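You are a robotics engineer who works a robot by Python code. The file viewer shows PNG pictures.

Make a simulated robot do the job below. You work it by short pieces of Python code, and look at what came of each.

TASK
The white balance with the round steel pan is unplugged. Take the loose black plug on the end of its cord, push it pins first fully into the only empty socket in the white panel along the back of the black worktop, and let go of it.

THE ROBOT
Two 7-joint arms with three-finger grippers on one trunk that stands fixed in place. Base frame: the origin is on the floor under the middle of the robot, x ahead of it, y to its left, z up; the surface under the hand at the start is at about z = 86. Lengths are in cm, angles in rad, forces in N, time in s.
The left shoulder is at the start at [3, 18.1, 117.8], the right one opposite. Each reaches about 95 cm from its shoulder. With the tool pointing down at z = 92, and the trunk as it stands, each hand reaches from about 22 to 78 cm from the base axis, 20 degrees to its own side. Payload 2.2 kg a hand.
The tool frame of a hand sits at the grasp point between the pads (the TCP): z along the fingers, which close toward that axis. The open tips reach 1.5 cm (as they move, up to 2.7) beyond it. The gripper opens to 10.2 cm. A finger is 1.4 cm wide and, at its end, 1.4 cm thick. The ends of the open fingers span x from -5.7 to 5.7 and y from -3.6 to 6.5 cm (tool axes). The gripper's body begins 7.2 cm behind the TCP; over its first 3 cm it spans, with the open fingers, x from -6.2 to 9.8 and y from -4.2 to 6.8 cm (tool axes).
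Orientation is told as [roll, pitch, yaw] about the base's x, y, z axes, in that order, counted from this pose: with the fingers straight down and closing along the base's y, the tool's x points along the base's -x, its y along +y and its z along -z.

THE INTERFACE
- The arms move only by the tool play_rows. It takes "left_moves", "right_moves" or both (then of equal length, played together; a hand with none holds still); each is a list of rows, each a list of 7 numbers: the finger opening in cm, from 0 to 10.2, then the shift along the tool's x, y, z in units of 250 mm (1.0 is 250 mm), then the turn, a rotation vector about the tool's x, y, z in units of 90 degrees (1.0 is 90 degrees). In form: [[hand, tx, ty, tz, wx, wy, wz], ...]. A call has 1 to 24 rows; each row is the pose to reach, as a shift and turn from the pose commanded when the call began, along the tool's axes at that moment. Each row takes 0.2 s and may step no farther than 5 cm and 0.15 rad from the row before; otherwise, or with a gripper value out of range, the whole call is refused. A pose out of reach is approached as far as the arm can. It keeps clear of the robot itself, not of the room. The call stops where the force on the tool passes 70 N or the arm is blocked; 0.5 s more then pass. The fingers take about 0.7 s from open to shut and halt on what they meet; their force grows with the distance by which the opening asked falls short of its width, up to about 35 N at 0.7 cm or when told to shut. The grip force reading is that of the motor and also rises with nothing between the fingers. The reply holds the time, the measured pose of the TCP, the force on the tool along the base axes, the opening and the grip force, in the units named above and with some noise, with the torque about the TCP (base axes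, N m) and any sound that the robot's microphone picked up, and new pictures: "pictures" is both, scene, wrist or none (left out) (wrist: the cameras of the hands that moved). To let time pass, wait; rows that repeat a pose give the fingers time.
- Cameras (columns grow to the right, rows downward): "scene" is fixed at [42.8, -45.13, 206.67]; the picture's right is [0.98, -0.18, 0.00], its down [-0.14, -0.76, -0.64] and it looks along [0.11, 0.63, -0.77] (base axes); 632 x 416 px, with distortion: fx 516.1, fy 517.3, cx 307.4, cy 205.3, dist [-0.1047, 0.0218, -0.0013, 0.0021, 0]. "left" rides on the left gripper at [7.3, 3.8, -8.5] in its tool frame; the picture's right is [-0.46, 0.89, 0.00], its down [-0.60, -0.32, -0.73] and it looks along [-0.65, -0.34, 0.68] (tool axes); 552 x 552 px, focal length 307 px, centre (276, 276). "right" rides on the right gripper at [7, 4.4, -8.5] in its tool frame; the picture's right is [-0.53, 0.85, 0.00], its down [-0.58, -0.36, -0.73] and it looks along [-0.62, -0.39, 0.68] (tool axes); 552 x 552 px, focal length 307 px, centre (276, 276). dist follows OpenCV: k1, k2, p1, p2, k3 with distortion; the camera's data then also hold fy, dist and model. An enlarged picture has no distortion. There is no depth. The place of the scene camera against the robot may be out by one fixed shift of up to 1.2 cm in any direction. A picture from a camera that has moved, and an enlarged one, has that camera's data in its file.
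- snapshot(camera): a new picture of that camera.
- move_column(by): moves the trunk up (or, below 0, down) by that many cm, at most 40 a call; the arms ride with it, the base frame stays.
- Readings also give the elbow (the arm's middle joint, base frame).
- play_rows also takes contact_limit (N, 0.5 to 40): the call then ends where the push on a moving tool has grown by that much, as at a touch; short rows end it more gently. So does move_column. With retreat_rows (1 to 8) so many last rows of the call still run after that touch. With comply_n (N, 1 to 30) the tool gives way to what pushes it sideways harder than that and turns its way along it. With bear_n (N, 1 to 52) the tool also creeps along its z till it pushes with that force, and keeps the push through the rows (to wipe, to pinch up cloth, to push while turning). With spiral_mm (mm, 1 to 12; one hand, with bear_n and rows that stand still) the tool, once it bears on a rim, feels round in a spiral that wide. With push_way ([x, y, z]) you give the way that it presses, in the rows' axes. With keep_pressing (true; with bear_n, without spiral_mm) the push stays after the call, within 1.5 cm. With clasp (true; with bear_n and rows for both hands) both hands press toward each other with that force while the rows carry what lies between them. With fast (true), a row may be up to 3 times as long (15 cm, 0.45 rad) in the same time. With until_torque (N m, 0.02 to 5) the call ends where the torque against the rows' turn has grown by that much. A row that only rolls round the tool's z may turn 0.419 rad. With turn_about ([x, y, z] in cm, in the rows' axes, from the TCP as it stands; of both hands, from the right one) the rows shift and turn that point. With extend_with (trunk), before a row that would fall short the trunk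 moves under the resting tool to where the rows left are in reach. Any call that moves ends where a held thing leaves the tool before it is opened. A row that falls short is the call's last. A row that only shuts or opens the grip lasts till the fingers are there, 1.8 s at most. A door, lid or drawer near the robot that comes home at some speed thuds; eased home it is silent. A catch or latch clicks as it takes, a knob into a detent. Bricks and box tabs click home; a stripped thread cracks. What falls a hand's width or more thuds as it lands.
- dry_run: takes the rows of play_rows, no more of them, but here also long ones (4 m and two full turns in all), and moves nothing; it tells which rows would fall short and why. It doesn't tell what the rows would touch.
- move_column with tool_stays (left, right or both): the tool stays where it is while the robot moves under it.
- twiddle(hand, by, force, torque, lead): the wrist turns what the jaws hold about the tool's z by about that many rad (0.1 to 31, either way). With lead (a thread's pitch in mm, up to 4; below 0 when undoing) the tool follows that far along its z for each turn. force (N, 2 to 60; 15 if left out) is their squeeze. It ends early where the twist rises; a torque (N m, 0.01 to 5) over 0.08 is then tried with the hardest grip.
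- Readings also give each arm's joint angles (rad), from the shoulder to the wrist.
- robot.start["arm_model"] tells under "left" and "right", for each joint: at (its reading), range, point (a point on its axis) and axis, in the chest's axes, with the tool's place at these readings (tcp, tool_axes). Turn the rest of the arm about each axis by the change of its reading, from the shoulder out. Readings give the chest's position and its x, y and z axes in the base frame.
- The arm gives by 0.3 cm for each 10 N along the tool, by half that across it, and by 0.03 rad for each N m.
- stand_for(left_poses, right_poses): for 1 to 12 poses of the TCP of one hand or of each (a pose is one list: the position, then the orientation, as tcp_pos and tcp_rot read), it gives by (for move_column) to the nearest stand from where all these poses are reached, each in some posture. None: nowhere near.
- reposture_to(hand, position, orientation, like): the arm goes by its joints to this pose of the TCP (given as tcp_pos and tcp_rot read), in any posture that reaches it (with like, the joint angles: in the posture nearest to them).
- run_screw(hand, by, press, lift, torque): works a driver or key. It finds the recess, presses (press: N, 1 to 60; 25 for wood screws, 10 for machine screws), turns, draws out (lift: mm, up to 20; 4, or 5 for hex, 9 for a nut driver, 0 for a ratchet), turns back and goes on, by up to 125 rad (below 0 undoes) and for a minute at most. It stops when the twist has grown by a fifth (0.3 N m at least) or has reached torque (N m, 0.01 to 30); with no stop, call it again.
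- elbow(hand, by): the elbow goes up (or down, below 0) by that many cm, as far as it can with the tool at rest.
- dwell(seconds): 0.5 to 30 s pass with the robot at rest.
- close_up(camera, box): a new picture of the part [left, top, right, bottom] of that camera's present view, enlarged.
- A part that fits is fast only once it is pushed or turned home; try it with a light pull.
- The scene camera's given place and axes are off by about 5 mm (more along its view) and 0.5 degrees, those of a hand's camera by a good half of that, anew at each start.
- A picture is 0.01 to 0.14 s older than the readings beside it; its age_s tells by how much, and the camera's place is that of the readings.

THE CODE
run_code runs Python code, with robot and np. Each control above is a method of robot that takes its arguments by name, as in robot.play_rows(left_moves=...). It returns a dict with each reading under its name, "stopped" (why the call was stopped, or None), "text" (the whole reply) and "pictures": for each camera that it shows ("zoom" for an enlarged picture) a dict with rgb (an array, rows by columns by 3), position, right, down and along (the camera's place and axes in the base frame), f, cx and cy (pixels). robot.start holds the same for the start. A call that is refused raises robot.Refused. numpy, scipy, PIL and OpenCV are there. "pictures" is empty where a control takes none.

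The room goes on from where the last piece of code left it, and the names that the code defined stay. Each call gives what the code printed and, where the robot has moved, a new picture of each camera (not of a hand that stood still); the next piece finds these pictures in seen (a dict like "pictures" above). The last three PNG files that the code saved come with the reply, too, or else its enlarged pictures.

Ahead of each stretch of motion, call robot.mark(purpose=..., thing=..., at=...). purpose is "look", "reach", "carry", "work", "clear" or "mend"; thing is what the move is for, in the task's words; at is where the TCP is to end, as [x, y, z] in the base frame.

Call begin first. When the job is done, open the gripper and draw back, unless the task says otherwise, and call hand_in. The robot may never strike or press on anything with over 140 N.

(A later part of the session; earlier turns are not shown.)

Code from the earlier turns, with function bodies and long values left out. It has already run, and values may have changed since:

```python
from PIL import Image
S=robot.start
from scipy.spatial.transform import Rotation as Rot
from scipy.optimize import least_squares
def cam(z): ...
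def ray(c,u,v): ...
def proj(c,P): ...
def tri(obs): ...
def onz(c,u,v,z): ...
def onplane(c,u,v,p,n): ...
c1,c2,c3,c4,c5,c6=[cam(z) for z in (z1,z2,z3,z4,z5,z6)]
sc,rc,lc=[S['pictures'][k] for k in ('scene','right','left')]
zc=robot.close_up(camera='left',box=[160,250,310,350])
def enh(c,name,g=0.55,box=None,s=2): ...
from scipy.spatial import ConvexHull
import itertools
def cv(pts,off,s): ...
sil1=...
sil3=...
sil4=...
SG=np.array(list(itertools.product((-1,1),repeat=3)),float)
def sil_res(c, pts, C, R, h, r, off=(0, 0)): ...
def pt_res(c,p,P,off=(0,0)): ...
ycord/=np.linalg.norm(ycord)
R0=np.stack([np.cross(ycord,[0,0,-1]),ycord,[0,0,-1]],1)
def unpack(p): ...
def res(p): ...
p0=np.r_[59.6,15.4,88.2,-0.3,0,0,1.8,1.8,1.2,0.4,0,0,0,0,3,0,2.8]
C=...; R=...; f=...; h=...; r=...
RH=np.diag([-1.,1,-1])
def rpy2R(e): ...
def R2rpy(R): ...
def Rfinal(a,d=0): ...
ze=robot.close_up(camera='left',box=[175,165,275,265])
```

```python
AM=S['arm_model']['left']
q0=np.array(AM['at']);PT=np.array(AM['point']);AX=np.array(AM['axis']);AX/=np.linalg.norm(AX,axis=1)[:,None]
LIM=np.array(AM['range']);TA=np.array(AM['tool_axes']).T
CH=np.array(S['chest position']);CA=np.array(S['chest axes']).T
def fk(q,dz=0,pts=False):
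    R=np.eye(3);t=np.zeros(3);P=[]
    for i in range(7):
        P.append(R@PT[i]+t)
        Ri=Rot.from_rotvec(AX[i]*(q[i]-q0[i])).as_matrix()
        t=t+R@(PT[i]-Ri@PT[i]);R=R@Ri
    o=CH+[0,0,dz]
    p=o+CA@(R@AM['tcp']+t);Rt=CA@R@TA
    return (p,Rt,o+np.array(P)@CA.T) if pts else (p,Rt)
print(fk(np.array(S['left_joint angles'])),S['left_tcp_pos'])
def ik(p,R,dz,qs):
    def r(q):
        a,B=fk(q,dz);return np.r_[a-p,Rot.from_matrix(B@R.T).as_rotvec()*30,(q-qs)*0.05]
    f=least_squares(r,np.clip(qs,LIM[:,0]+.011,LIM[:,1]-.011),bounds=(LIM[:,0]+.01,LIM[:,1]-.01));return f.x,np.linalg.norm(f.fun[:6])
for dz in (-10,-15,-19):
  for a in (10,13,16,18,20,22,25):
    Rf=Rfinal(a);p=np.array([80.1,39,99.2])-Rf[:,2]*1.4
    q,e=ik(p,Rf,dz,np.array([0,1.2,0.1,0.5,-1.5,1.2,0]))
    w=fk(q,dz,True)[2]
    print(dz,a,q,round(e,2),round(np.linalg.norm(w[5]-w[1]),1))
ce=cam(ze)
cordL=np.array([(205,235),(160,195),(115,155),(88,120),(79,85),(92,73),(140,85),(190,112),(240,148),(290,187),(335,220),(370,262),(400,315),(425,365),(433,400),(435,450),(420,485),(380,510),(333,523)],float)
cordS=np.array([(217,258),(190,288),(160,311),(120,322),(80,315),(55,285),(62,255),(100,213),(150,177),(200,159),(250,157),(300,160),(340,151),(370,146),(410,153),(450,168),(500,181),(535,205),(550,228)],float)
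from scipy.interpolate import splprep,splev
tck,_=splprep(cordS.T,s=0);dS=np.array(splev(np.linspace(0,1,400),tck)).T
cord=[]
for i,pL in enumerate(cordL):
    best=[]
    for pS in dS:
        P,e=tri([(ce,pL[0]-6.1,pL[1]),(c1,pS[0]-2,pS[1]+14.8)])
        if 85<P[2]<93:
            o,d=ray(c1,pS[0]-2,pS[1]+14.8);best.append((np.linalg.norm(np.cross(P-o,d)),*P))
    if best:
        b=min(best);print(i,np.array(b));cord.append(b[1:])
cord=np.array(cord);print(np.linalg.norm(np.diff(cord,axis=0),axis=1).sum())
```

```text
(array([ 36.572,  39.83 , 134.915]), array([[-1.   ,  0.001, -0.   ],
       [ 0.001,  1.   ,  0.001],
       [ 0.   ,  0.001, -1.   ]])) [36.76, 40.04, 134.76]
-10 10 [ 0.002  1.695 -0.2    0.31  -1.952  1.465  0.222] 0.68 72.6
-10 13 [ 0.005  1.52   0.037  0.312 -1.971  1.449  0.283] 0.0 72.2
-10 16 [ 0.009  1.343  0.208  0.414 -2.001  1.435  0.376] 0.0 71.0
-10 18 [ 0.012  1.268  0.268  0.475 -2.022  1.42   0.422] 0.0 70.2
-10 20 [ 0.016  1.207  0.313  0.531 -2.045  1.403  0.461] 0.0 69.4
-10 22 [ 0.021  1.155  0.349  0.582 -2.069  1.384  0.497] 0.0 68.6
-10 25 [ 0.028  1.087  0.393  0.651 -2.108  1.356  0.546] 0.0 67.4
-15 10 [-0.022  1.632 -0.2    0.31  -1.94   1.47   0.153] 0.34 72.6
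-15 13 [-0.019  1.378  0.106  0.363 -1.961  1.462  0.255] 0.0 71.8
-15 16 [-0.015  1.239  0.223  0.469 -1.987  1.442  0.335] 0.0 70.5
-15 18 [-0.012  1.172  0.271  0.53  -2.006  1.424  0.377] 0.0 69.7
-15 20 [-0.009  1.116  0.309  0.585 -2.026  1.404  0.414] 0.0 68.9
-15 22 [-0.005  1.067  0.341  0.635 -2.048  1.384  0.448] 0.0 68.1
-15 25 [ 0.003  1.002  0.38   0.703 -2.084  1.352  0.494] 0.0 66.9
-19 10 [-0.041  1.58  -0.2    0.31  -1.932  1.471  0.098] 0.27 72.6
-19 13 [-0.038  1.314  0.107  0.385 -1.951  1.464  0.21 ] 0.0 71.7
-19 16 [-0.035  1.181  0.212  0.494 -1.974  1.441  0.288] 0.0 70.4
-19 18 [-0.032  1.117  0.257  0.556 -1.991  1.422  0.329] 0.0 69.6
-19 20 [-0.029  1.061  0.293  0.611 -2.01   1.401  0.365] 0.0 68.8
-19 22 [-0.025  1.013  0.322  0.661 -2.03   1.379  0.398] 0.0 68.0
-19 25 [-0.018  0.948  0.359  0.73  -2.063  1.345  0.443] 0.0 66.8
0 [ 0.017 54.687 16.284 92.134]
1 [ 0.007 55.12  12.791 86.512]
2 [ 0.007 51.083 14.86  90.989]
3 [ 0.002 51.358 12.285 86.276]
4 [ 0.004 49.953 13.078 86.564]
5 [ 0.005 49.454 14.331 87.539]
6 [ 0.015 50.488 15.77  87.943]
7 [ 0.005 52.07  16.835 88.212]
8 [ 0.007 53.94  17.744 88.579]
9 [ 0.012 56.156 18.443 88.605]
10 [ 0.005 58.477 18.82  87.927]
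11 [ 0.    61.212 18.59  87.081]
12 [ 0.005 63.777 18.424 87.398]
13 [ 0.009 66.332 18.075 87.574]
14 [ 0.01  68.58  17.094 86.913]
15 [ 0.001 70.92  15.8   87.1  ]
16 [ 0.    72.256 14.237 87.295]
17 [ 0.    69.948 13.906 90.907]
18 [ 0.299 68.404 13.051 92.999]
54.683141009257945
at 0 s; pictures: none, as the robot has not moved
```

```python
from scipy.spatial.transform import Slerp
Cp,Rp,hp,rp=C.copy(),R.copy(),h.copy(),r
def graspR(Rp,a):
    X,Y,Z=Rp.T;a=np.radians(a)
    z=np.cos(a)*Z+np.sin(a)*X;y=-Y;return np.stack([np.cross(y,z),y,z],1)
Rg=graspR(Rp,22);print(Rg,R2rpy(Rg))
def pose(s): return np.array(s['left_tcp_pos']),rpy2R(s['left_tcp_rot'])
def rows_for(path,base):
    p0,R0=base
    return [[float(w),*map(float,R0.T@(p-p0)/25),*map(float,Rot.from_matrix(R0.T@R).as_rotvec()/(np.pi/2))] for p,R,w in path]
def ease(n):
    t=np.arange(1,n+1)/n;return 0.35*t+0.65*(3*t*t-2*t**3)
def bez(P,t):
    P=[np.array(p,float) for p in P]
    while len(P)>1:P=[a*(1-t)+b*t for a,b in zip(P[:-1],P[1:])]
    return P[0]
def mkpath(P,Ra,Rb,wa,wb,n):
    sl=Slerp([0,1],Rot.from_matrix([Ra,Rb]))
    return [(bez(P,t),sl(min(t,1)).as_matrix(),wa+(wb-wa)*t) for t in ease(n)]
cmd=pose(S)
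pre=Cp-Rg[:,2]*8.5
path=mkpath([cmd[0],[34,19,133],pre+[0,0,12]],cmd[1],Rg,10,5.7,20)
path=[(p,R_,5.7) for p,R_,w in path]
def boxd(p,lo,hi): return np.linalg.norm(np.maximum(np.maximum(np.array(lo)-p,p-np.array(hi)),0))
q=np.array(S['left_joint angles'])
for p,R_,w in path:
    q,e=ik(p,R_,0,q);W=fk(q,0,True)[2]
    pts=[p+R_[:,2]*s for s in (2,-4,-8,-12,-17,-23)]+[W[5]*t+W[3]*(1-t) for t in (0,.3,.6)]
    print(p,q,round(e,2),'shelf',round(min(boxd(x,[44.3,34,127],[200,62,131]) for x in pts),1),'rhand',round(min(boxd(x,[49.5,1.1,132],[49.5,1.1,156]) for x in pts),1))
rows=rows_for(path,cmd)
print(robot.dry_run(left_moves=rows)['text'])
q,e=ik(Cp-Rg[:,2]*2,Rg,-12,q);print('grasp',q,e,fk(q,-12,True)[2])
for a in (14,17,20,22):
    Rf=Rfinal(a);pf=np.array([80.1,39,99.2+12])-Rf[:,2]*2
    print(a,robot.dry_run(left_moves=rows[4::5]+rows_for([(Cp-Rg[:,2]*2+[0,0,12],Rg,5),(pf-[0,6,0],Rf,5),(pf,Rf,5)],cmd))['text'])
```

```text
[[-0.309  0.788  0.532]
 [ 0.886  0.442 -0.141]
 [-0.346  0.428 -0.835]] [ 0.474 -0.354 -1.235]
[ 36.649  39.114 134.67 ] [ 0.178 -0.105 -0.004  1.593 -0.345  1.579 -0.221] 0.0 shelf 7.8 rhand 40.1
[ 36.534  37.854 134.506] [ 0.144 -0.132  0.005  1.629 -0.35   1.555 -0.218] 0.0 shelf 7.9 rhand 39.0
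[ 36.455  36.327 134.238] [ 0.102 -0.161  0.015  1.671 -0.356  1.524 -0.214] 0.0 shelf 7.8 rhand 37.6
[ 36.454  34.603 133.832] [ 0.054 -0.192  0.028  1.717 -0.364  1.486 -0.21 ] 0.0 shelf 7.7 rhand 35.9
[ 36.572  32.75  133.257] [ 0.004 -0.22   0.043  1.764 -0.374  1.442 -0.207] 0.0 shelf 7.6 rhand 34.2
[ 36.848  30.836 132.485] [-0.047 -0.244  0.06   1.811 -0.386  1.388 -0.206] 0.0 shelf 7.8 rhand 32.3
[ 37.31   28.92  131.495] [-0.095 -0.263  0.081  1.857 -0.399  1.326 -0.209] 0.0 shelf 8.3 rhand 30.4
[ 37.982  27.056 130.274] [-0.136 -0.276  0.104  1.9   -0.415  1.254 -0.218] 0.0 shelf 9.1 rhand 28.5
[ 38.874  25.29  128.82 ] [-0.167 -0.281  0.13   1.939 -0.433  1.172 -0.232] 0.0 shelf 10.0 rhand 26.7
[ 39.987  23.659 127.14 ] [-0.188 -0.277  0.159  1.973 -0.454  1.08  -0.253] 0.0 shelf 11.1 rhand 25.0
[ 41.31   22.191 125.256] [-0.198 -0.265  0.191  2.    -0.477  0.98  -0.278] 0.0 shelf 12.6 rhand 23.3
[ 42.817  20.904 123.2  ] [-0.196 -0.243  0.224  2.02  -0.505  0.873 -0.307] 0.0 shelf 13.4 rhand 22.1
[ 44.474  19.806 121.015] [-0.186 -0.212  0.259  2.03  -0.537  0.764 -0.338] 0.0 shelf 14.3 rhand 21.0
[ 46.232  18.898 118.757] [-0.168 -0.173  0.294  2.03  -0.575  0.655 -0.366] 0.0 shelf 14.8 rhand 20.3
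[ 48.033  18.171 116.492] [-0.145 -0.128  0.329  2.02  -0.619  0.553 -0.39 ] 0.0 shelf 15.1 rhand 19.8
[ 49.811  17.61  114.292] [-0.12  -0.079  0.363  1.999 -0.669  0.46  -0.407] 0.0 shelf 15.2 rhand 19.7
[ 51.493  17.196 112.239] [-0.095 -0.031  0.395  1.971 -0.723  0.379 -0.416] 0.0 shelf 15.1 rhand 19.7
[ 53.002  16.905 110.416] [-0.072  0.013  0.427  1.936 -0.776  0.315 -0.419] 0.0 shelf 14.7 rhand 19.9
[ 54.26   16.712 108.909] [-0.053  0.048  0.456  1.901 -0.824  0.266 -0.417] 0.0 shelf 14.4 rhand 20.3
[ 55.189  16.596 107.802] [-0.039  0.074  0.48   1.871 -0.86   0.232 -0.415] 0.0 shelf 14.2 rhand 20.5
every row is in reach
grasp [-0.013  0.145  0.682  1.646 -1.016  0.19  -0.276] 0.00020690497165642133 [[  3.024  12.441  90.109]
 [  3.02   18.181 105.842]
 [  5.731  24.499 123.254]
 [ 22.087  27.687 132.604]
 [ 31.916  25.404 126.704]
 [ 46.48   18.897 109.447]
 [ 50.208  17.909 103.605]]
14 every row is in reach
17 every row is in reach
20 every row is in reach
22 every row is in reach
at 0 s; pictures: scene
```

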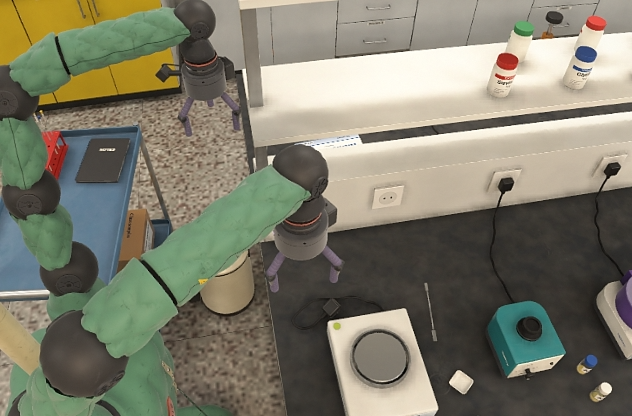

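```python
Rg=graspR(Rp,20)
pre=Cp-Rg[:,2]*8.0
path=mkpath([cmd[0],[33,19,133],pre+[0,0,12]],cmd[1],Rg,5.7,5.7,18)
robot.mark(purpose='reach',thing='loose black plug',at=[float(x) for x in pre])
s1=robot.play_rows(left_moves=rows_for(path,cmd),pictures='wrist');print(s1['text'])
if s1['stopped'] is None:
    s2=robot.move_column(by=-12);print(s2['text'])
print(pre,R2rpy(Rg))
```

```text
time_s: 5.0
left_tcp_pos: [55.63, 16.1, 107.69]
left_tcp_rot: [0.472, -0.323, -1.221]
left_force: [0.1, -0.4, -0.2]
left_torque: [0.0, -0.02, 0.02]
left_gripper_width: 5.49
left_finger_force: 0.1
left_joint angles: [-0.073, 0.073, 0.497, 1.847, -0.93, 0.286, -0.323]
left_elbow: [17.78, 28.21, 148.69]
right_tcp_pos: [49.49, 1.05, 133.14]
right_tcp_rot: [-0.003, 0.002, -0.002]
right_force: [-0.1, 0.5, -0.1]
right_torque: [0.01, 0.0, -0.03]
right_gripper_width: 9.96
right_finger_force: 0.0
right_joint angles: [-0.593, 0.443, 0.099, 1.176, -0.29, 1.621, 0.609]
right_elbow: [20.32, -17.57, 150.92]
left joints allow a turn about the tool's z of: [2.793, -3.84]
trunk travel left (down, up): [-26.2, 27.8]
chest position: [0.35, 0.08, 117.81]
chest axes: [[1.0, 0.0, -0.0028], [0.0, 1.0, -0.0007], [0.0028, 0.0007, 1.0]]
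time_s: 7.2
left_tcp_pos: [55.5, 16.09, 95.79]
left_tcp_rot: [0.472, -0.323, -1.221]
left_force: [0.3, -0.6, 0.1]
left_torque: [-0.02, 0.01, -0.01]
left_gripper_width: 5.49
left_finger_force: 0.1
left_joint angles: [-0.073, 0.084, 0.478, 1.861, -0.944, 0.284, -0.309]
left_elbow: [17.81, 28.01, 136.66]
right_tcp_pos: [49.44, 1.06, 121.38]
right_tcp_rot: [-0.003, 0.002, -0.002]
right_force: [0.9, -0.8, 0.5]
right_torque: [-0.03, -0.01, 0.01]
right_gripper_width: 9.96
right_finger_force: 0.1
right_joint angles: [-0.595, 0.443, 0.101, 1.176, -0.29, 1.621, 0.609]
right_elbow: [20.33, -17.47, 138.83]
trunk travel left (down, up): [-14.2, 39.8]
chest position: [0.31, 0.14, 105.79]
chest axes: [[1.0, 0.0, -0.0028], [0.0, 1.0, -0.0007], [0.0028, 0.0007, 1.0]]
[55.544 16.278 95.477] [ 0.468 -0.322 -1.218]
at 7 s; pictures: scene, right, left
```

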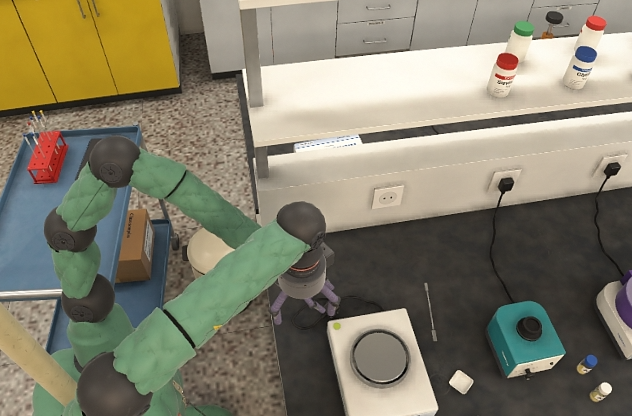

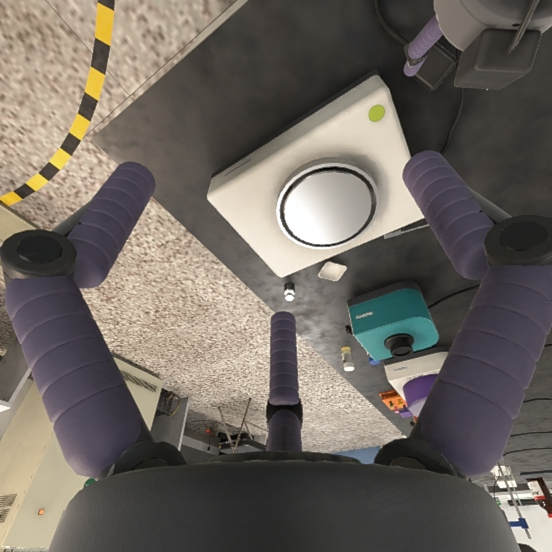

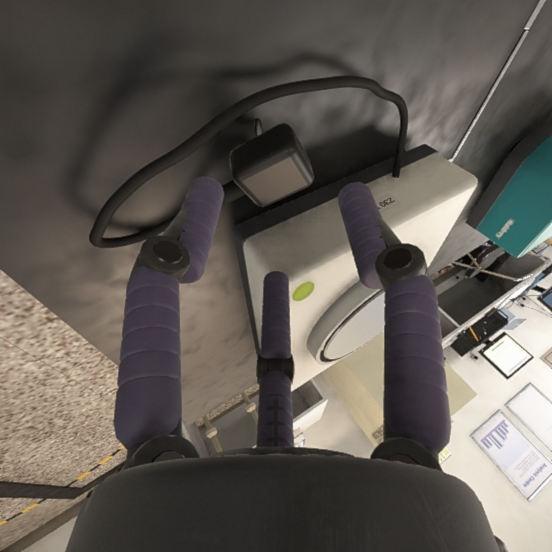

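```python
L1=s1['pictures']['left'];L2=seen['left'];R2=seen['right']
c7=cam(robot.close_up(camera='left',box=[210,100,330,220]))
c8=cam(robot.close_up(camera='right',box=[360,0,480,120]))
print({a:b for a,b in L2.items() if a!='rgb'})
from PIL import ImageDraw
def outline(c,C,R,h,r):
    dirs=Rot.random(400,random_state=1).apply([0,0,1])
    P=(C+(SG*(h-r))@R.T)[:,None,:]+r*dirs[None]
    q=proj(c,P.reshape(-1,3));return q[ConvexHull(q).vertices]
def show(c,name,lines=(),dots=(),box=None,s=2,gain=1.6,g=0.85):
    a=c['rgb'].astype(float)/255
    if box is None: box=[0,0,a.shape[1],a.shape[0]]
    a=np.clip(a[box[1]:box[3],box[0]:box[2]]*gain,0,1)**g
    im=Image.fromarray((a*255).astype(np.uint8)).resize((int(a.shape[1]*s),int(a.shape[0]*s)),Image.BICUBIC);d=ImageDraw.Draw(im)
    T=lambda q:(np.array(q)-box[:2]+0.5)*s-0.5
    for l in lines: d.line([tuple(x) for x in T(l)],fill=(0,255,0),width=1)
    for p in dots:
        x,y=T(p);d.ellipse([x-2,y-2,x+2,y+2],fill=(255,0,0))
    im.save(name)
def pluglines(c,C,R,h,r,pl=3.05):
    o=outline(c,C,R,h,r)
    return [np.r_[o,o[:1]]]+[proj(c,[C+R@[s*.95,0,h[2]],C+R@[s*.95,0,pl]]) for s in(-1,1)]
show(c7,'a.png',pluglines(c7,Cp,Rp,hp,rp))
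uv=proj(L1,Cp)[0].astype(int);bx1=[uv[0]-45,uv[1]-45,uv[0]+45,uv[1]+45];print(bx1)
show(L1,'b.png',pluglines(L1,Cp,Rp,hp,rp),box=bx1,s=10)
show(c8,'c.png',pluglines(c8,Cp,Rp,hp,rp))
```

```text
{'position': array([ 51.82,  25.25, 102.43]), 'right': array([ 0.849, -0.024,  0.529]), 'down': array([-0.436, -0.599,  0.672]), 'along': array([ 0.3  , -0.801, -0.518]), 'f': 307.4, 'cx': 276.0, 'cy': 276.0, 'age_s': 0.034}
[np.int64(144), np.int64(38), np.int64(234), np.int64(128)]
at 7 s; pictures: a.png, b.png, c.png
```

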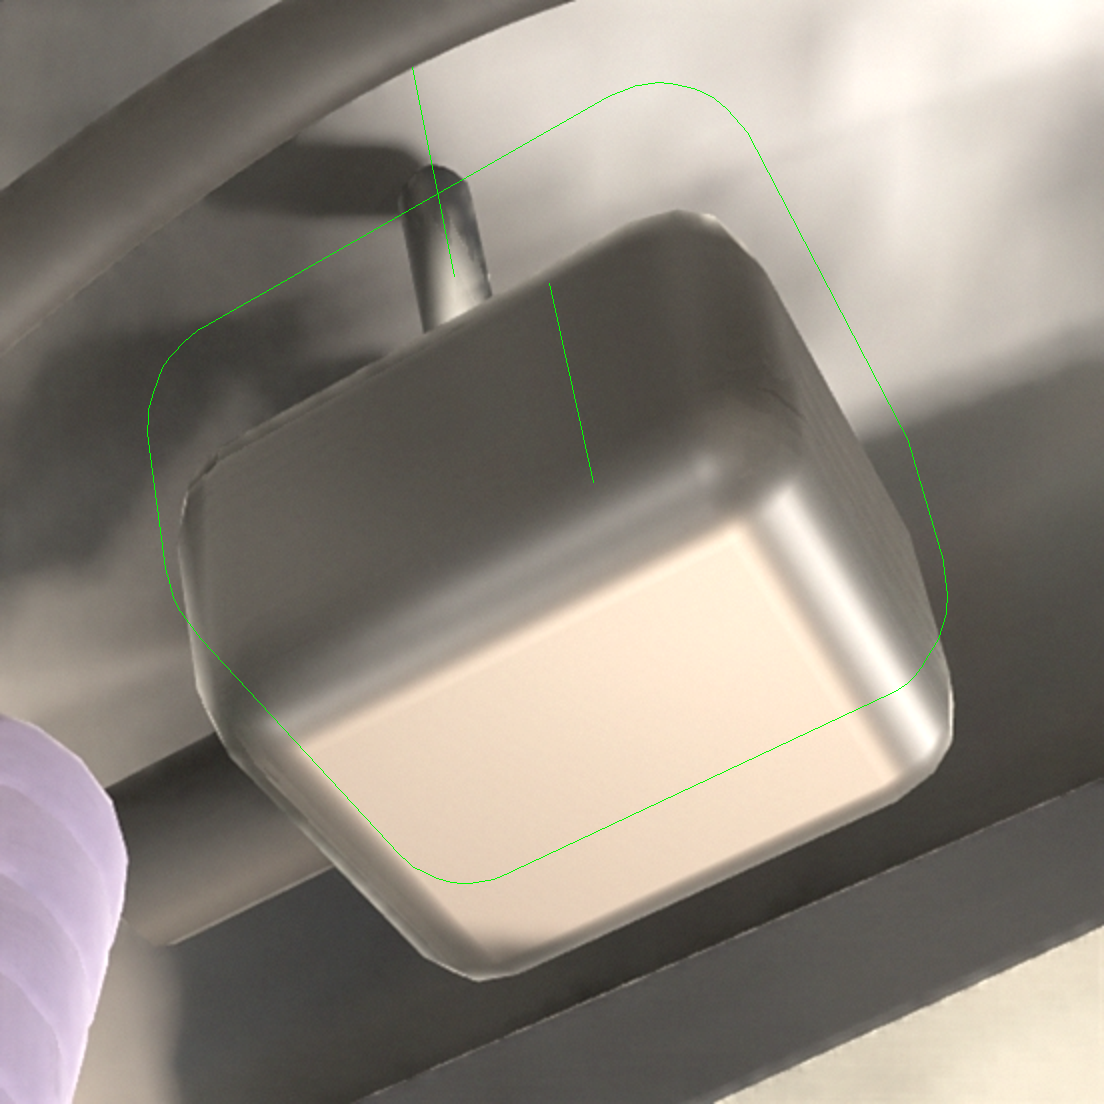

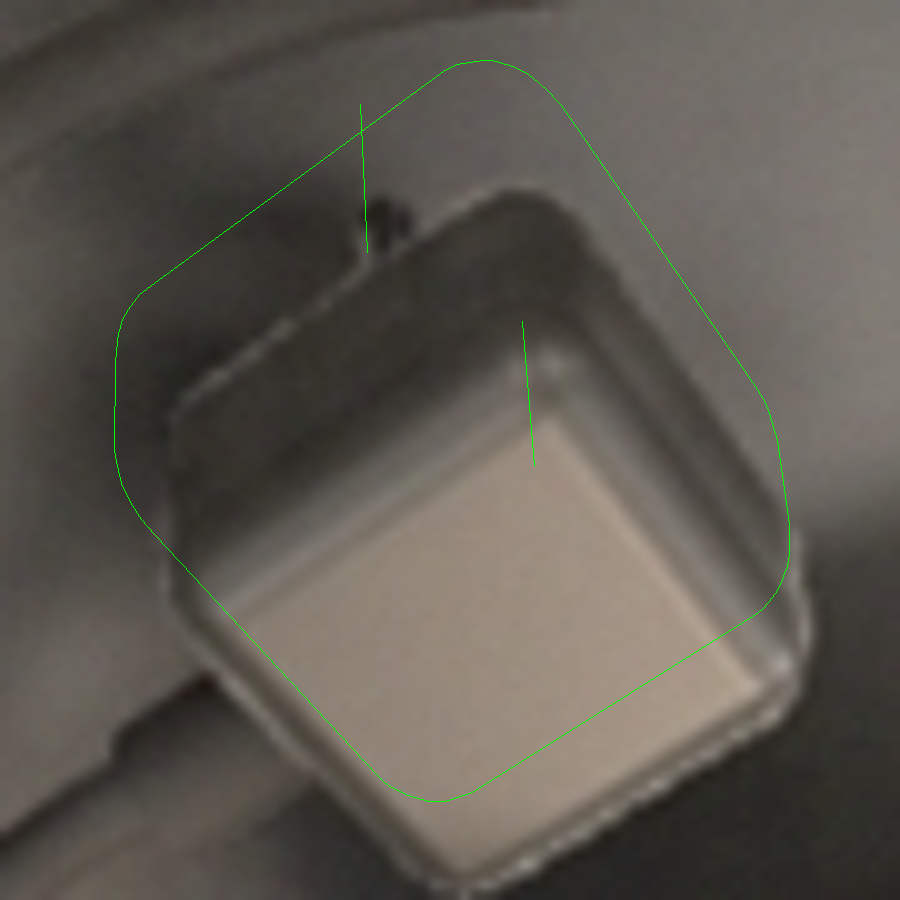

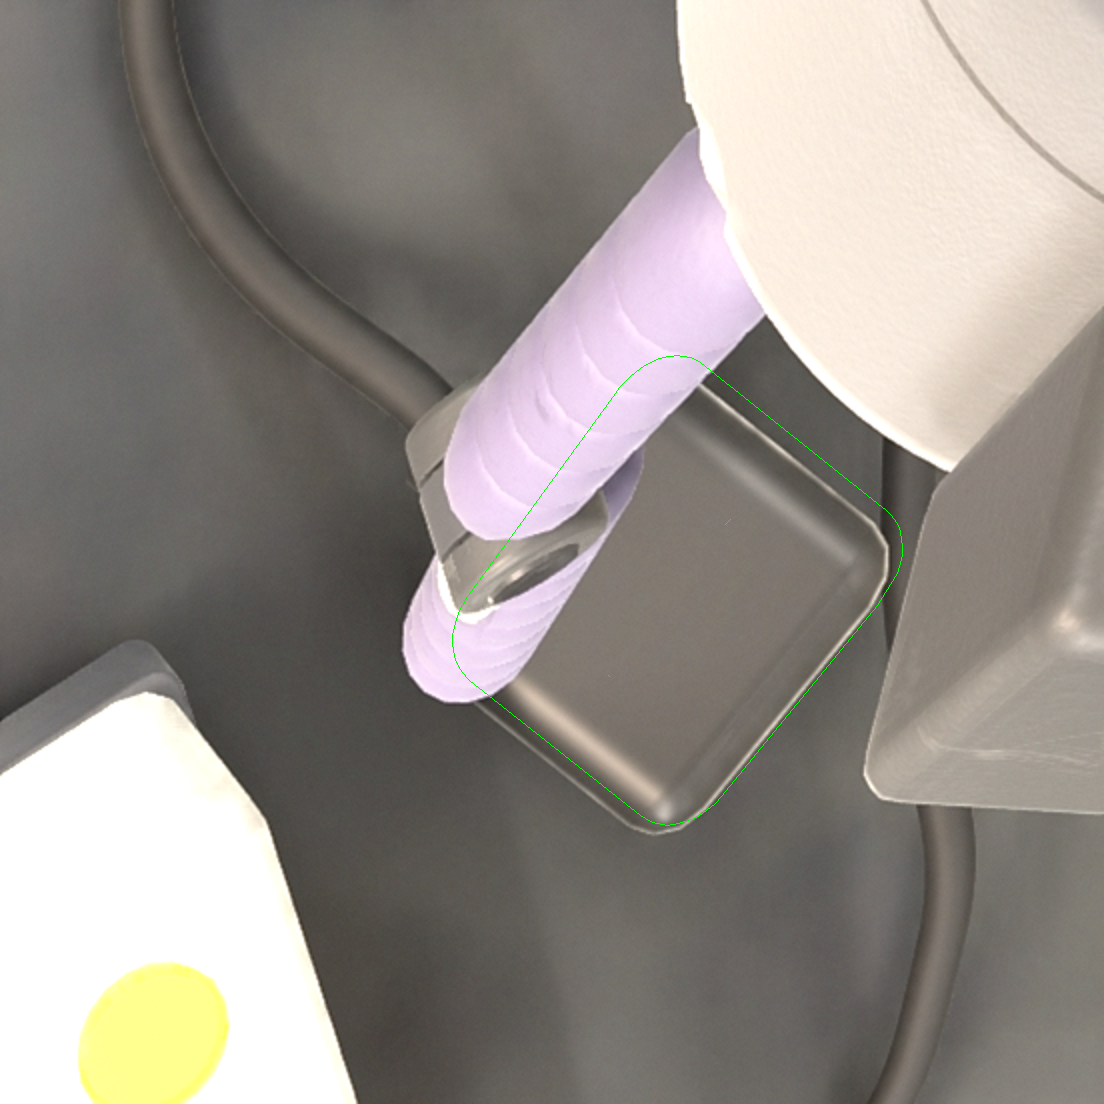

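```python
FD=[np.array([np.cos(t),np.sin(t),0]) for t in np.radians([90,-30,210])]
def fingerlines(c,p,R,w,ext,ln=4):
    out=[]
    th=np.linspace(0,2*np.pi,40)
    for d in FD:
        ring=np.stack([np.cos(th),np.sin(th),0*th],1)*0.7+d*(w/2+0.7)
        P=np.r_[ring+[0,0,ext],ring+[0,0,ext-ln]]
        q=proj(c,p+P@R.T);o=q[ConvexHull(q).vertices];out.append(np.r_[o,o[:1]])
    return out
P2=pose(s2);P0=pose(S)
print('cam in tool',P2[1].T@(L2['position']-P2[0]),P0[1].T@(lc['position']-P0[0]),pose(s1)[1].T@(L1['position']-pose(s1)[0]))
c9=cam(robot.close_up(camera='left',box=[140,130,420,410]))
show(c9,'a.png',fingerlines(c9,*P2,5.49,2.6))
show(lc,'b.png',fingerlines(lc,*P0,10.02,1.55),box=[60,130,500,430],s=3,gain=1.2)
show(R2,'c.png',fingerlines(R2,*P2,5.49,2.6),box=[380,0,480,100],s=8)
```

```text
cam in tool [ 7.249  4.004 -8.542] [ 7.148  3.872 -8.407] [ 7.198  3.905 -8.349]
at 7 s; pictures: a.png, b.png, c.png
```

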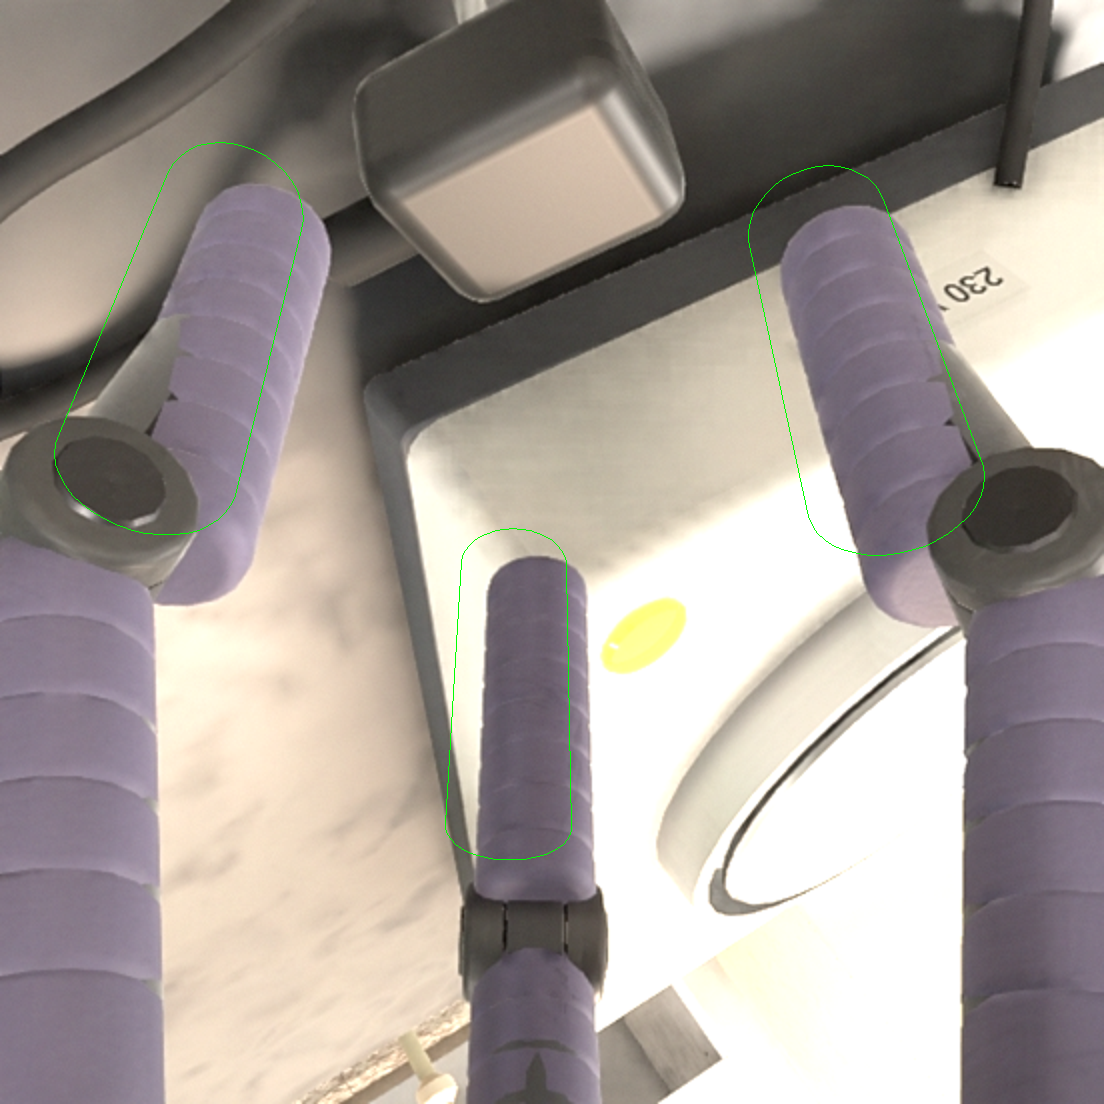

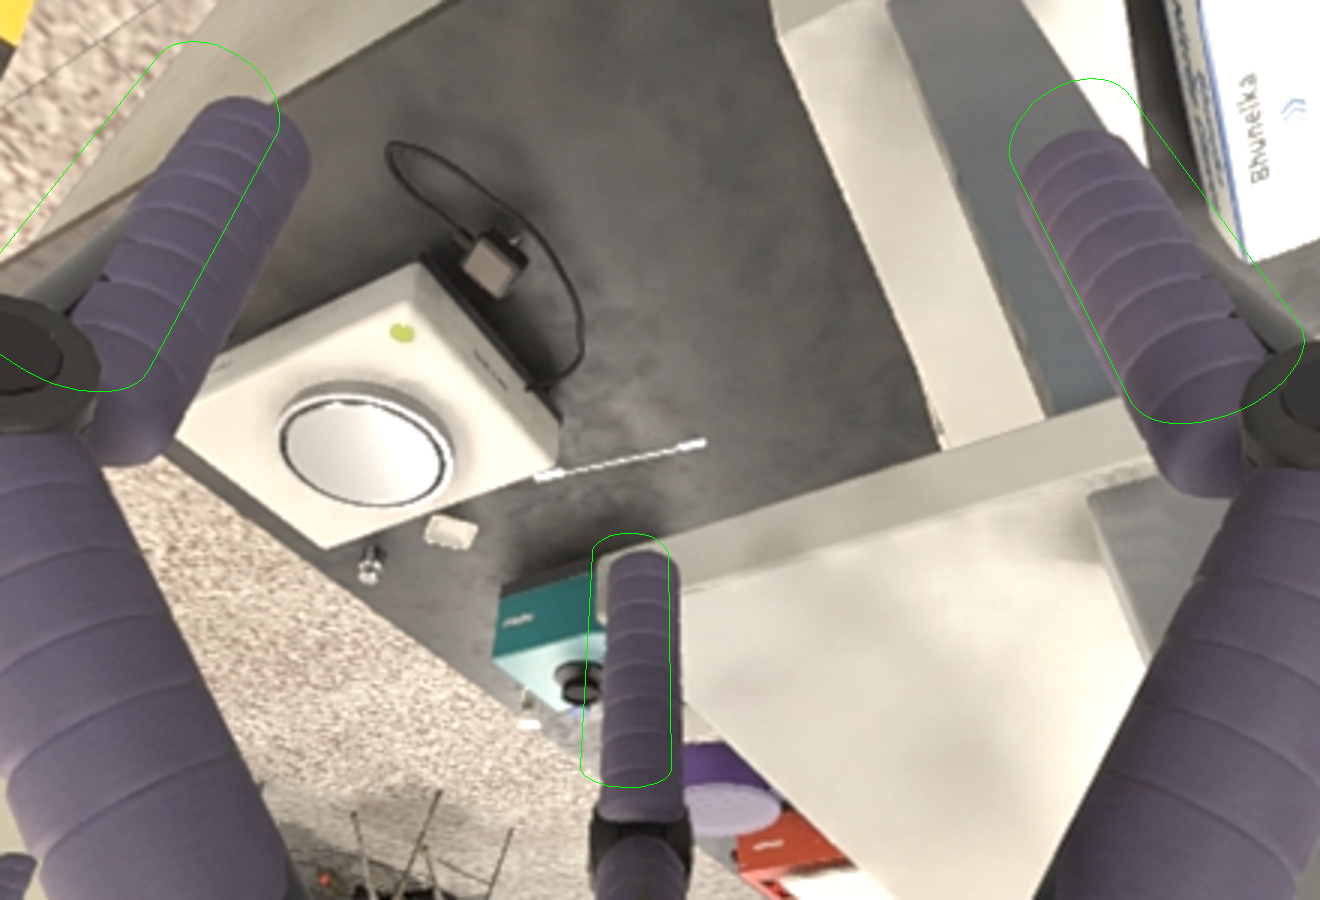

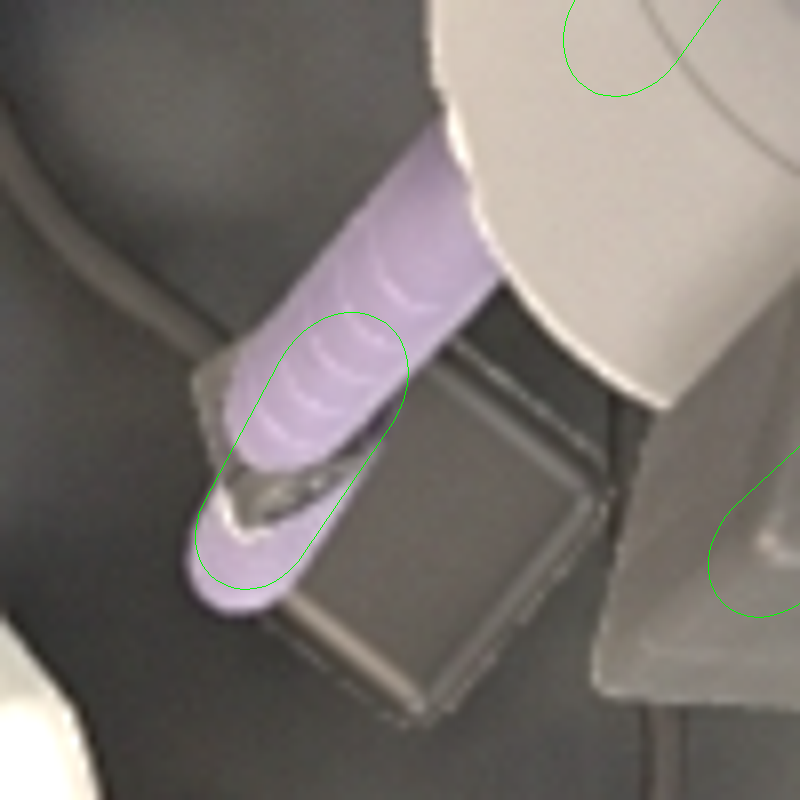

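```python
fs9={1:[(255,184),(225,189),(203,208),(185,255),(162,310),(295,194),(320,218),(330,250),(315,325),(290,430),(262,535)],
0:[(855,205),(815,215),(790,243),(781,272),(800,355),(830,465),(858,565),(890,213),(910,245),(940,315)],
2:[(538,556),(508,564),(490,588),(486,650),(481,760),(477,860),(570,566),(585,592),(589,700),(593,850)]}
fs0={1:[(240,97),(210,104),(185,137),(145,195),(280,106),(303,130),(311,162),(285,225),(240,312),(195,400)],
0:[(1085,128),(1045,143),(1020,175),(1018,205),(1060,285),(1110,380),(1120,138),(1160,190),(1205,255)],
2:[(645,550),(620,556),(608,577),(604,680),(601,790),(670,559),(680,580),(683,690),(685,790)]}
def camR(c): return np.stack([c['right'],c['down'],c['along']],1)
def withpose(c,p,M):
    d=dict(c);d['position']=p;d['right'],d['down'],d['along']=M.T;return d
Mt=Rot.from_matrix([P[1].T@camR(c) for P,c in((P2,L2),(P0,lc),(pose(s1),L1))]).mean().as_matrix();print(Mt.T)
ct=np.array([7.27,3.83,-8.48])
def corr(c,e): # e: shift & rot in camera axes
    M=camR(c);return withpose(c,c['position']+M@e[:3],M@Rot.from_rotvec(e[3:6]).as_matrix())
def toolcam(c,e): return corr(withpose(c,ct,Mt),e)
def hulld(q,pts):
    H=q[ConvexHull(q).vertices];A=H;B=np.roll(H,-1,0);out=[]
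    for x in pts:
        t=np.clip(((x-A)*(B-A)).sum(1)/((B-A)**2).sum(1),0,1)
        dist=np.linalg.norm(A+t[:,None]*(B-A)-x,axis=1).min();e=B-A;g=x-A
        out.append(-dist if (e[:,0]*g[:,1]-e[:,1]*g[:,0]>0).all() else dist)
    return np.array(out)
TH=np.linspace(0,2*np.pi,60,endpoint=False);RING=np.stack([np.cos(TH),np.sin(TH),0*TH],1)
def fingerpts(i,w,ext,rf=0.7,re=0.3):
    P=[RING*rf+[0,0,ext-5.5]]
    for a in np.linspace(0,np.pi/2,7): P.append(RING*(rf-re+re*np.cos(a))+[0,0,ext-re+re*np.sin(a)])
    return np.concatenate(P)+FD[i]*(w/2+0.7)
def fres(p):
    e=p[:6];wb,e0,e9,rf,re=p[6:11];out=[]
    for i in range(3):
        out.append(hulld(proj(toolcam(c9,e),fingerpts(i,5.49+wb,e9,rf,re)),cv(fs9[i],(0,0),2))/1.5)
        out.append(hulld(proj(toolcam(lc,e),fingerpts(i,10.02+wb,e0,rf,re)),cv(fs0[i],(60,130),3))/0.8)
    return np.r_[np.concatenate(out),e[:3]/0.3,e[3:]/0.006,wb/0.2,(e0-1.55)/0.06,(e9-2.65)/0.1,(re-.3)/.15]
ff=least_squares(fres,np.r_[np.zeros(6),0,1.55,2.65,.7,.3],x_scale=np.r_[[.1]*3,[.003]*3,[.1]*5]);print(ff.cost,ff.x)
sil7=cv([(678,210),(640,220),(550,268),(380,358),(215,455),(187,492),(178,545),(199,695),(230,752),(330,860),(425,955),(480,979),(520,975),(700,892),(895,801),(935,770),(953,730),(950,680),(910,540),(840,405),(765,268),(715,219)],(0,0),2)
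silL1=cv([(515,188),(475,200),(300,315),(180,402),(167,450),(165,590),(210,668),(320,785),(420,877),(465,895),(520,877),(650,800),(780,718),(810,640),(797,530),(700,385),(590,235),(555,200)],bx1[:2],10)
sil8=cv([(705,382),(790,450),(870,516),(888,550),(885,590),(800,705),(715,803),(685,828),(655,834),(630,826),(550,762),(480,705)],(0,0),2)
def res2(p):
    C,R,h,r=unpack(p);rl,rz,pl=p[10:13];F=p[13:24];eL=F[:6];eR=p[24:30];eS=p[30:36];n=p[36:].reshape(5,6)
    v7,vL1,v4=[corr(corr(c,eL),k) for c,k in zip((c7,L1,c4),n[:3])]
    v3,v8=[corr(corr(c,eR),k) for c,k in zip((c3,c8),n[3:])];v1=corr(c1,eS)
    rel=C+R@[0,rl,rz];pin=C+R@[-0.95,0,pl]
    return np.concatenate([sil_res(v1,sil1,C,R,h,r)/.04,sil_res(v3,sil3,C,R,h,r)/.03,sil_res(v4,sil4,C,R,h,r)/.03,sil_res(v7,sil7,C,R,h,r)/.015,sil_res(vL1,silL1,C,R,h,r)/.04,sil_res(v8,sil8,C,R,h,r)/.03,
      pt_res(v1,cv((188,560),(170,120),4),rel)/.06,pt_res(v3,cv((150,227),(130,80),3),rel)/.06,pt_res(v4,cv((150,210),(100,120),3),rel)/.06,
      pt_res(v4,cv((680,278),(100,120),3),pin)/.05,pt_res(v7,cv((435,200),(0,0),2),pin)/.02,
      fres(F),eR[:3]/.3,eR[3:]/.006,eS[:3]/.8,eS[3:]/.009,n[:,:3].ravel()/.08,n[:,3:].ravel()/.002])
x0=np.r_[f.x[:10],f.x[14:17],ff.x,np.zeros(42)]
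xs=np.r_[[.1]*3,[.02]*3,[.1]*7,[.1]*3,[.003]*3,[.1]*5,([.1]*3+[.003]*3)*7]
f2=least_squares(res2,x0,x_scale=xs,max_nfev=25)
Cp,Rp,hp,rp=unpack(f2.x);eL=f2.x[13:19];eR=f2.x[24:30];eS=f2.x[30:36]
print(f2.cost,Cp,hp,rp,f2.x[10:13]);print(Rp);print(f2.x[13:24],eR,eS);print(f2.x[36:].reshape(5,6))
v7=corr(corr(c7,eL),f2.x[36:42])
show(c7,'a.png',pluglines(v7,Cp,Rp,hp,rp,f2.x[12]))
```

```text
[[-0.465  0.885  0.002]
 [-0.605 -0.316 -0.731]
 [-0.646 -0.341  0.683]]
18.298035069790195 [-0.105 -0.073 -0.88   0.007 -0.002 -0.     0.369  1.549  2.715  0.679  0.227]
50.62056053672788 [59.374 15.518 89.058] [1.793 1.995 1.2  ] 0.6163206472664131 [ 3.381 -0.208  2.858]
[[ 0.491 -0.788  0.371]
 [-0.871 -0.441  0.215]
 [-0.006 -0.429 -0.904]]
[-0.099 -0.155 -0.864  0.001 -0.002 -0.001  0.356  1.536  2.685  0.676  0.208] [ 0.075 -0.165 -0.081  0.001  0.003 -0.003] [-0.095 -0.014 -0.324 -0.003 -0.002  0.004]
[[-0.047 -0.014  0.04   0.    -0.    -0.   ]
 [-0.011  0.008 -0.059  0.    -0.    -0.   ]
 [ 0.002  0.066  0.031 -0.003  0.    -0.   ]
 [-0.023  0.01   0.009 -0.    -0.001 -0.   ]
 [ 0.028 -0.021 -0.015  0.001  0.001  0.   ]]
at 7 s; pictures: a.png
```

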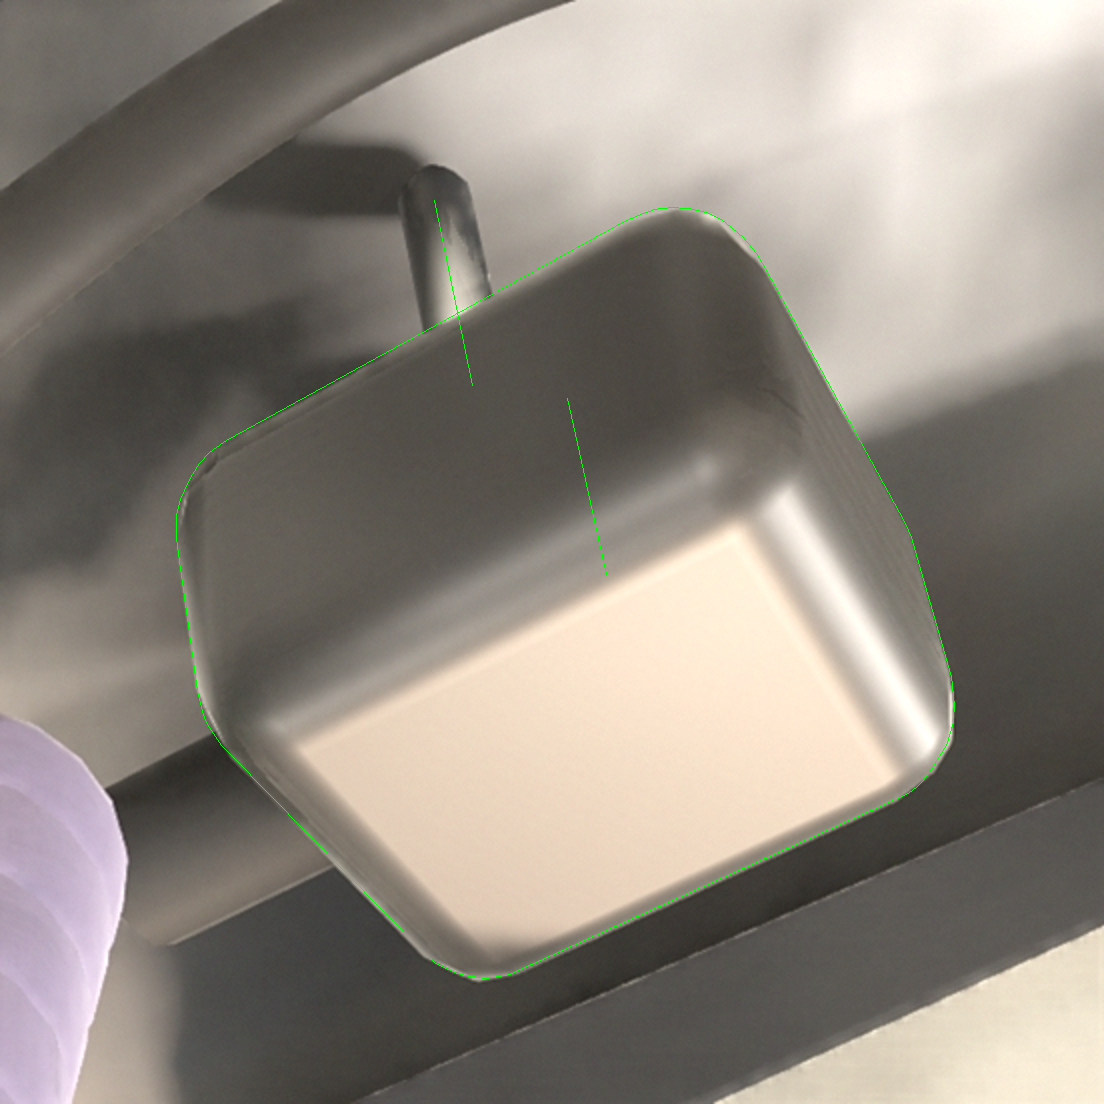

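```python
nz=f2.x[36:].reshape(5,6)
vL2=corr(corr(L2,eL),nz[0]);v9=corr(corr(c9,eL),nz[0]);v1=corr(c1,eS);v8=corr(corr(c8,eR),nz[4]);v3=corr(corr(c3,eR),nz[3])
c10=cam(robot.close_up(camera='left',box=[80,30,420,370]));v10=corr(corr(c10,eL),nz[0])
cordL2=[(96,238),(105,215),(125,191),(150,172),(180,153),(205,134),(228,116),(250,102),(275,91),(310,85),(345,81),(375,87),(398,100),(404,125),(397,176)]
cord=[]
for pL in cordL2:
    best=[]
    for pS in dS[100:]:
        P,e=tri([(vL2,*pL),(v1,*pS)])
        if 86<P[2]<91:
            o,d=ray(v1,*pS);best.append((np.linalg.norm(np.cross(P-o,d)),*P))
    if best: b=min(best);print(np.array(b));cord.append(b[1:])
cord=np.array(cord)
print('base bottom edge',onz(v9,355/2,288/2,86.23),onz(v9,1100/2,25/2,86.23))
print('base top corner',tri([(v9,372/2,385/2),(v8,150/2,672/2)]),'green',tri([(v9,643/2,635/2),(v8,153/2,1035/2)]))
print('top edge',onz(v8,265/2,820/2,92.7),onz(v8,355/2,1100/2,92.7))
tk,_=splprep(cord[:11].T,s=0.1);cd=np.array(splev(np.linspace(0,1,200),tk)).T
Rg=graspR(Rp,20);ext=2.68
def clear(p,R,w):
    o={}
    for i,nm in enumerate('TAB'):
        F=fingerpts(i,w+.36,ext,.68,.2)
        F=np.concatenate([F]+[F[:60]+[0,0,k] for k in np.arange(.3,5.3,.3)])
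        P=p+F@R.T
        Q=np.abs((P-Cp)@Rp)-(hp-rp);dp=(np.linalg.norm(np.maximum(Q,0),axis=1)-rp).min()
        dc=np.linalg.norm(P[:,None]-cd[None],axis=2).min()-0.3
        o[nm]=(round(dp,2),round(dc,2),round(P[:,2].min()-86.23,2),round(P[:,1].min(),2))
    return {k:[float(x) for x in v] for k,v in o.items()}
kn=tri([(toolcam(c9,eL),110/2,478/2)]*1+[(toolcam(c9,eL),110/2,478/2+.01)]) if 0 else onplane(toolcam(c9,eL),1018/2,505/2,[0.8,0,0],np.array([1,0,0]))
print('knuckle tool',kn)
for s_,du,dt in ((0.8,0,-.25),(0.9,-.1,-.1),(1.0,-.15,-.1)):
    pg=Cp+Rg@[du,dt,s_-ext]
    print(s_,du,dt,pg,clear(pg,Rg,5.49),'knuckleB',pg+Rg@(FD[2]*kn[1]+[0,0,kn[2]]))
show(c10,'a.png',fingerlines(v10,pg,Rg,5.85,ext)+[proj(v10,cd)])
```

```text
[ 0.001 49.078 14.078 87.362]
[ 0.01  50.203 15.951 88.386]
[ 0.016 51.555 16.903 88.532]
[ 0.006 52.922 17.589 88.836]
[ 0.008 54.456 18.161 89.108]
[ 0.022 55.85  18.581 88.988]
[ 0.02  57.284 18.866 88.613]
[ 0.004 58.807 18.936 88.085]
[ 0.    60.699 18.777 87.407]
[ 0.01  62.913 18.599 87.525]
[ 0.008 65.107 18.444 87.94 ]
[ 0.003 68.59  17.069 87.132]
[ 0.    71.316 15.557 87.087]
[ 0.003 72.23  13.656 87.564]
[ 0.752 71.187 11.217 89.866]
base bottom edge [57.47  11.838 86.23 ] [76.742 10.732 86.23 ]
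base top corner (array([57.293, 10.236, 87.046]), [0.13, 0.13]) green (array([58.951,  8.366, 93.299]), [0.04, 0.04])
top edge [57.596 10.277 92.7  ] [61.249 10.283 92.7  ]
knuckle tool [ 0.8    4.334 -2.399]
0.8 0 -0.25 [58.207 15.588 90.551] {'T': [0.7, 2.27, 3.31, 16.27], 'A': [0.66, -0.11, 0.03, 16.67], 'B': [0.66, 6.13, 1.93, 11.07]} knuckleB [56.515 11.514 92.803]
0.9 -0.1 -0.1 [58.41  15.556 90.56 ] {'T': [0.85, 2.28, 3.32, 16.24], 'A': [0.52, -0.02, 0.04, 16.64], 'B': [0.71, 6.21, 1.94, 11.04]} knuckleB [56.718 11.481 92.812]
1.0 -0.15 -0.1 [58.478 15.501 90.49 ] {'T': [0.85, 2.24, 3.25, 16.19], 'A': [0.48, 0.04, -0.03, 16.59], 'B': [0.77, 6.26, 1.87, 10.99]} knuckleB [56.787 11.427 92.742]
at 7 s; pictures: a.png
```

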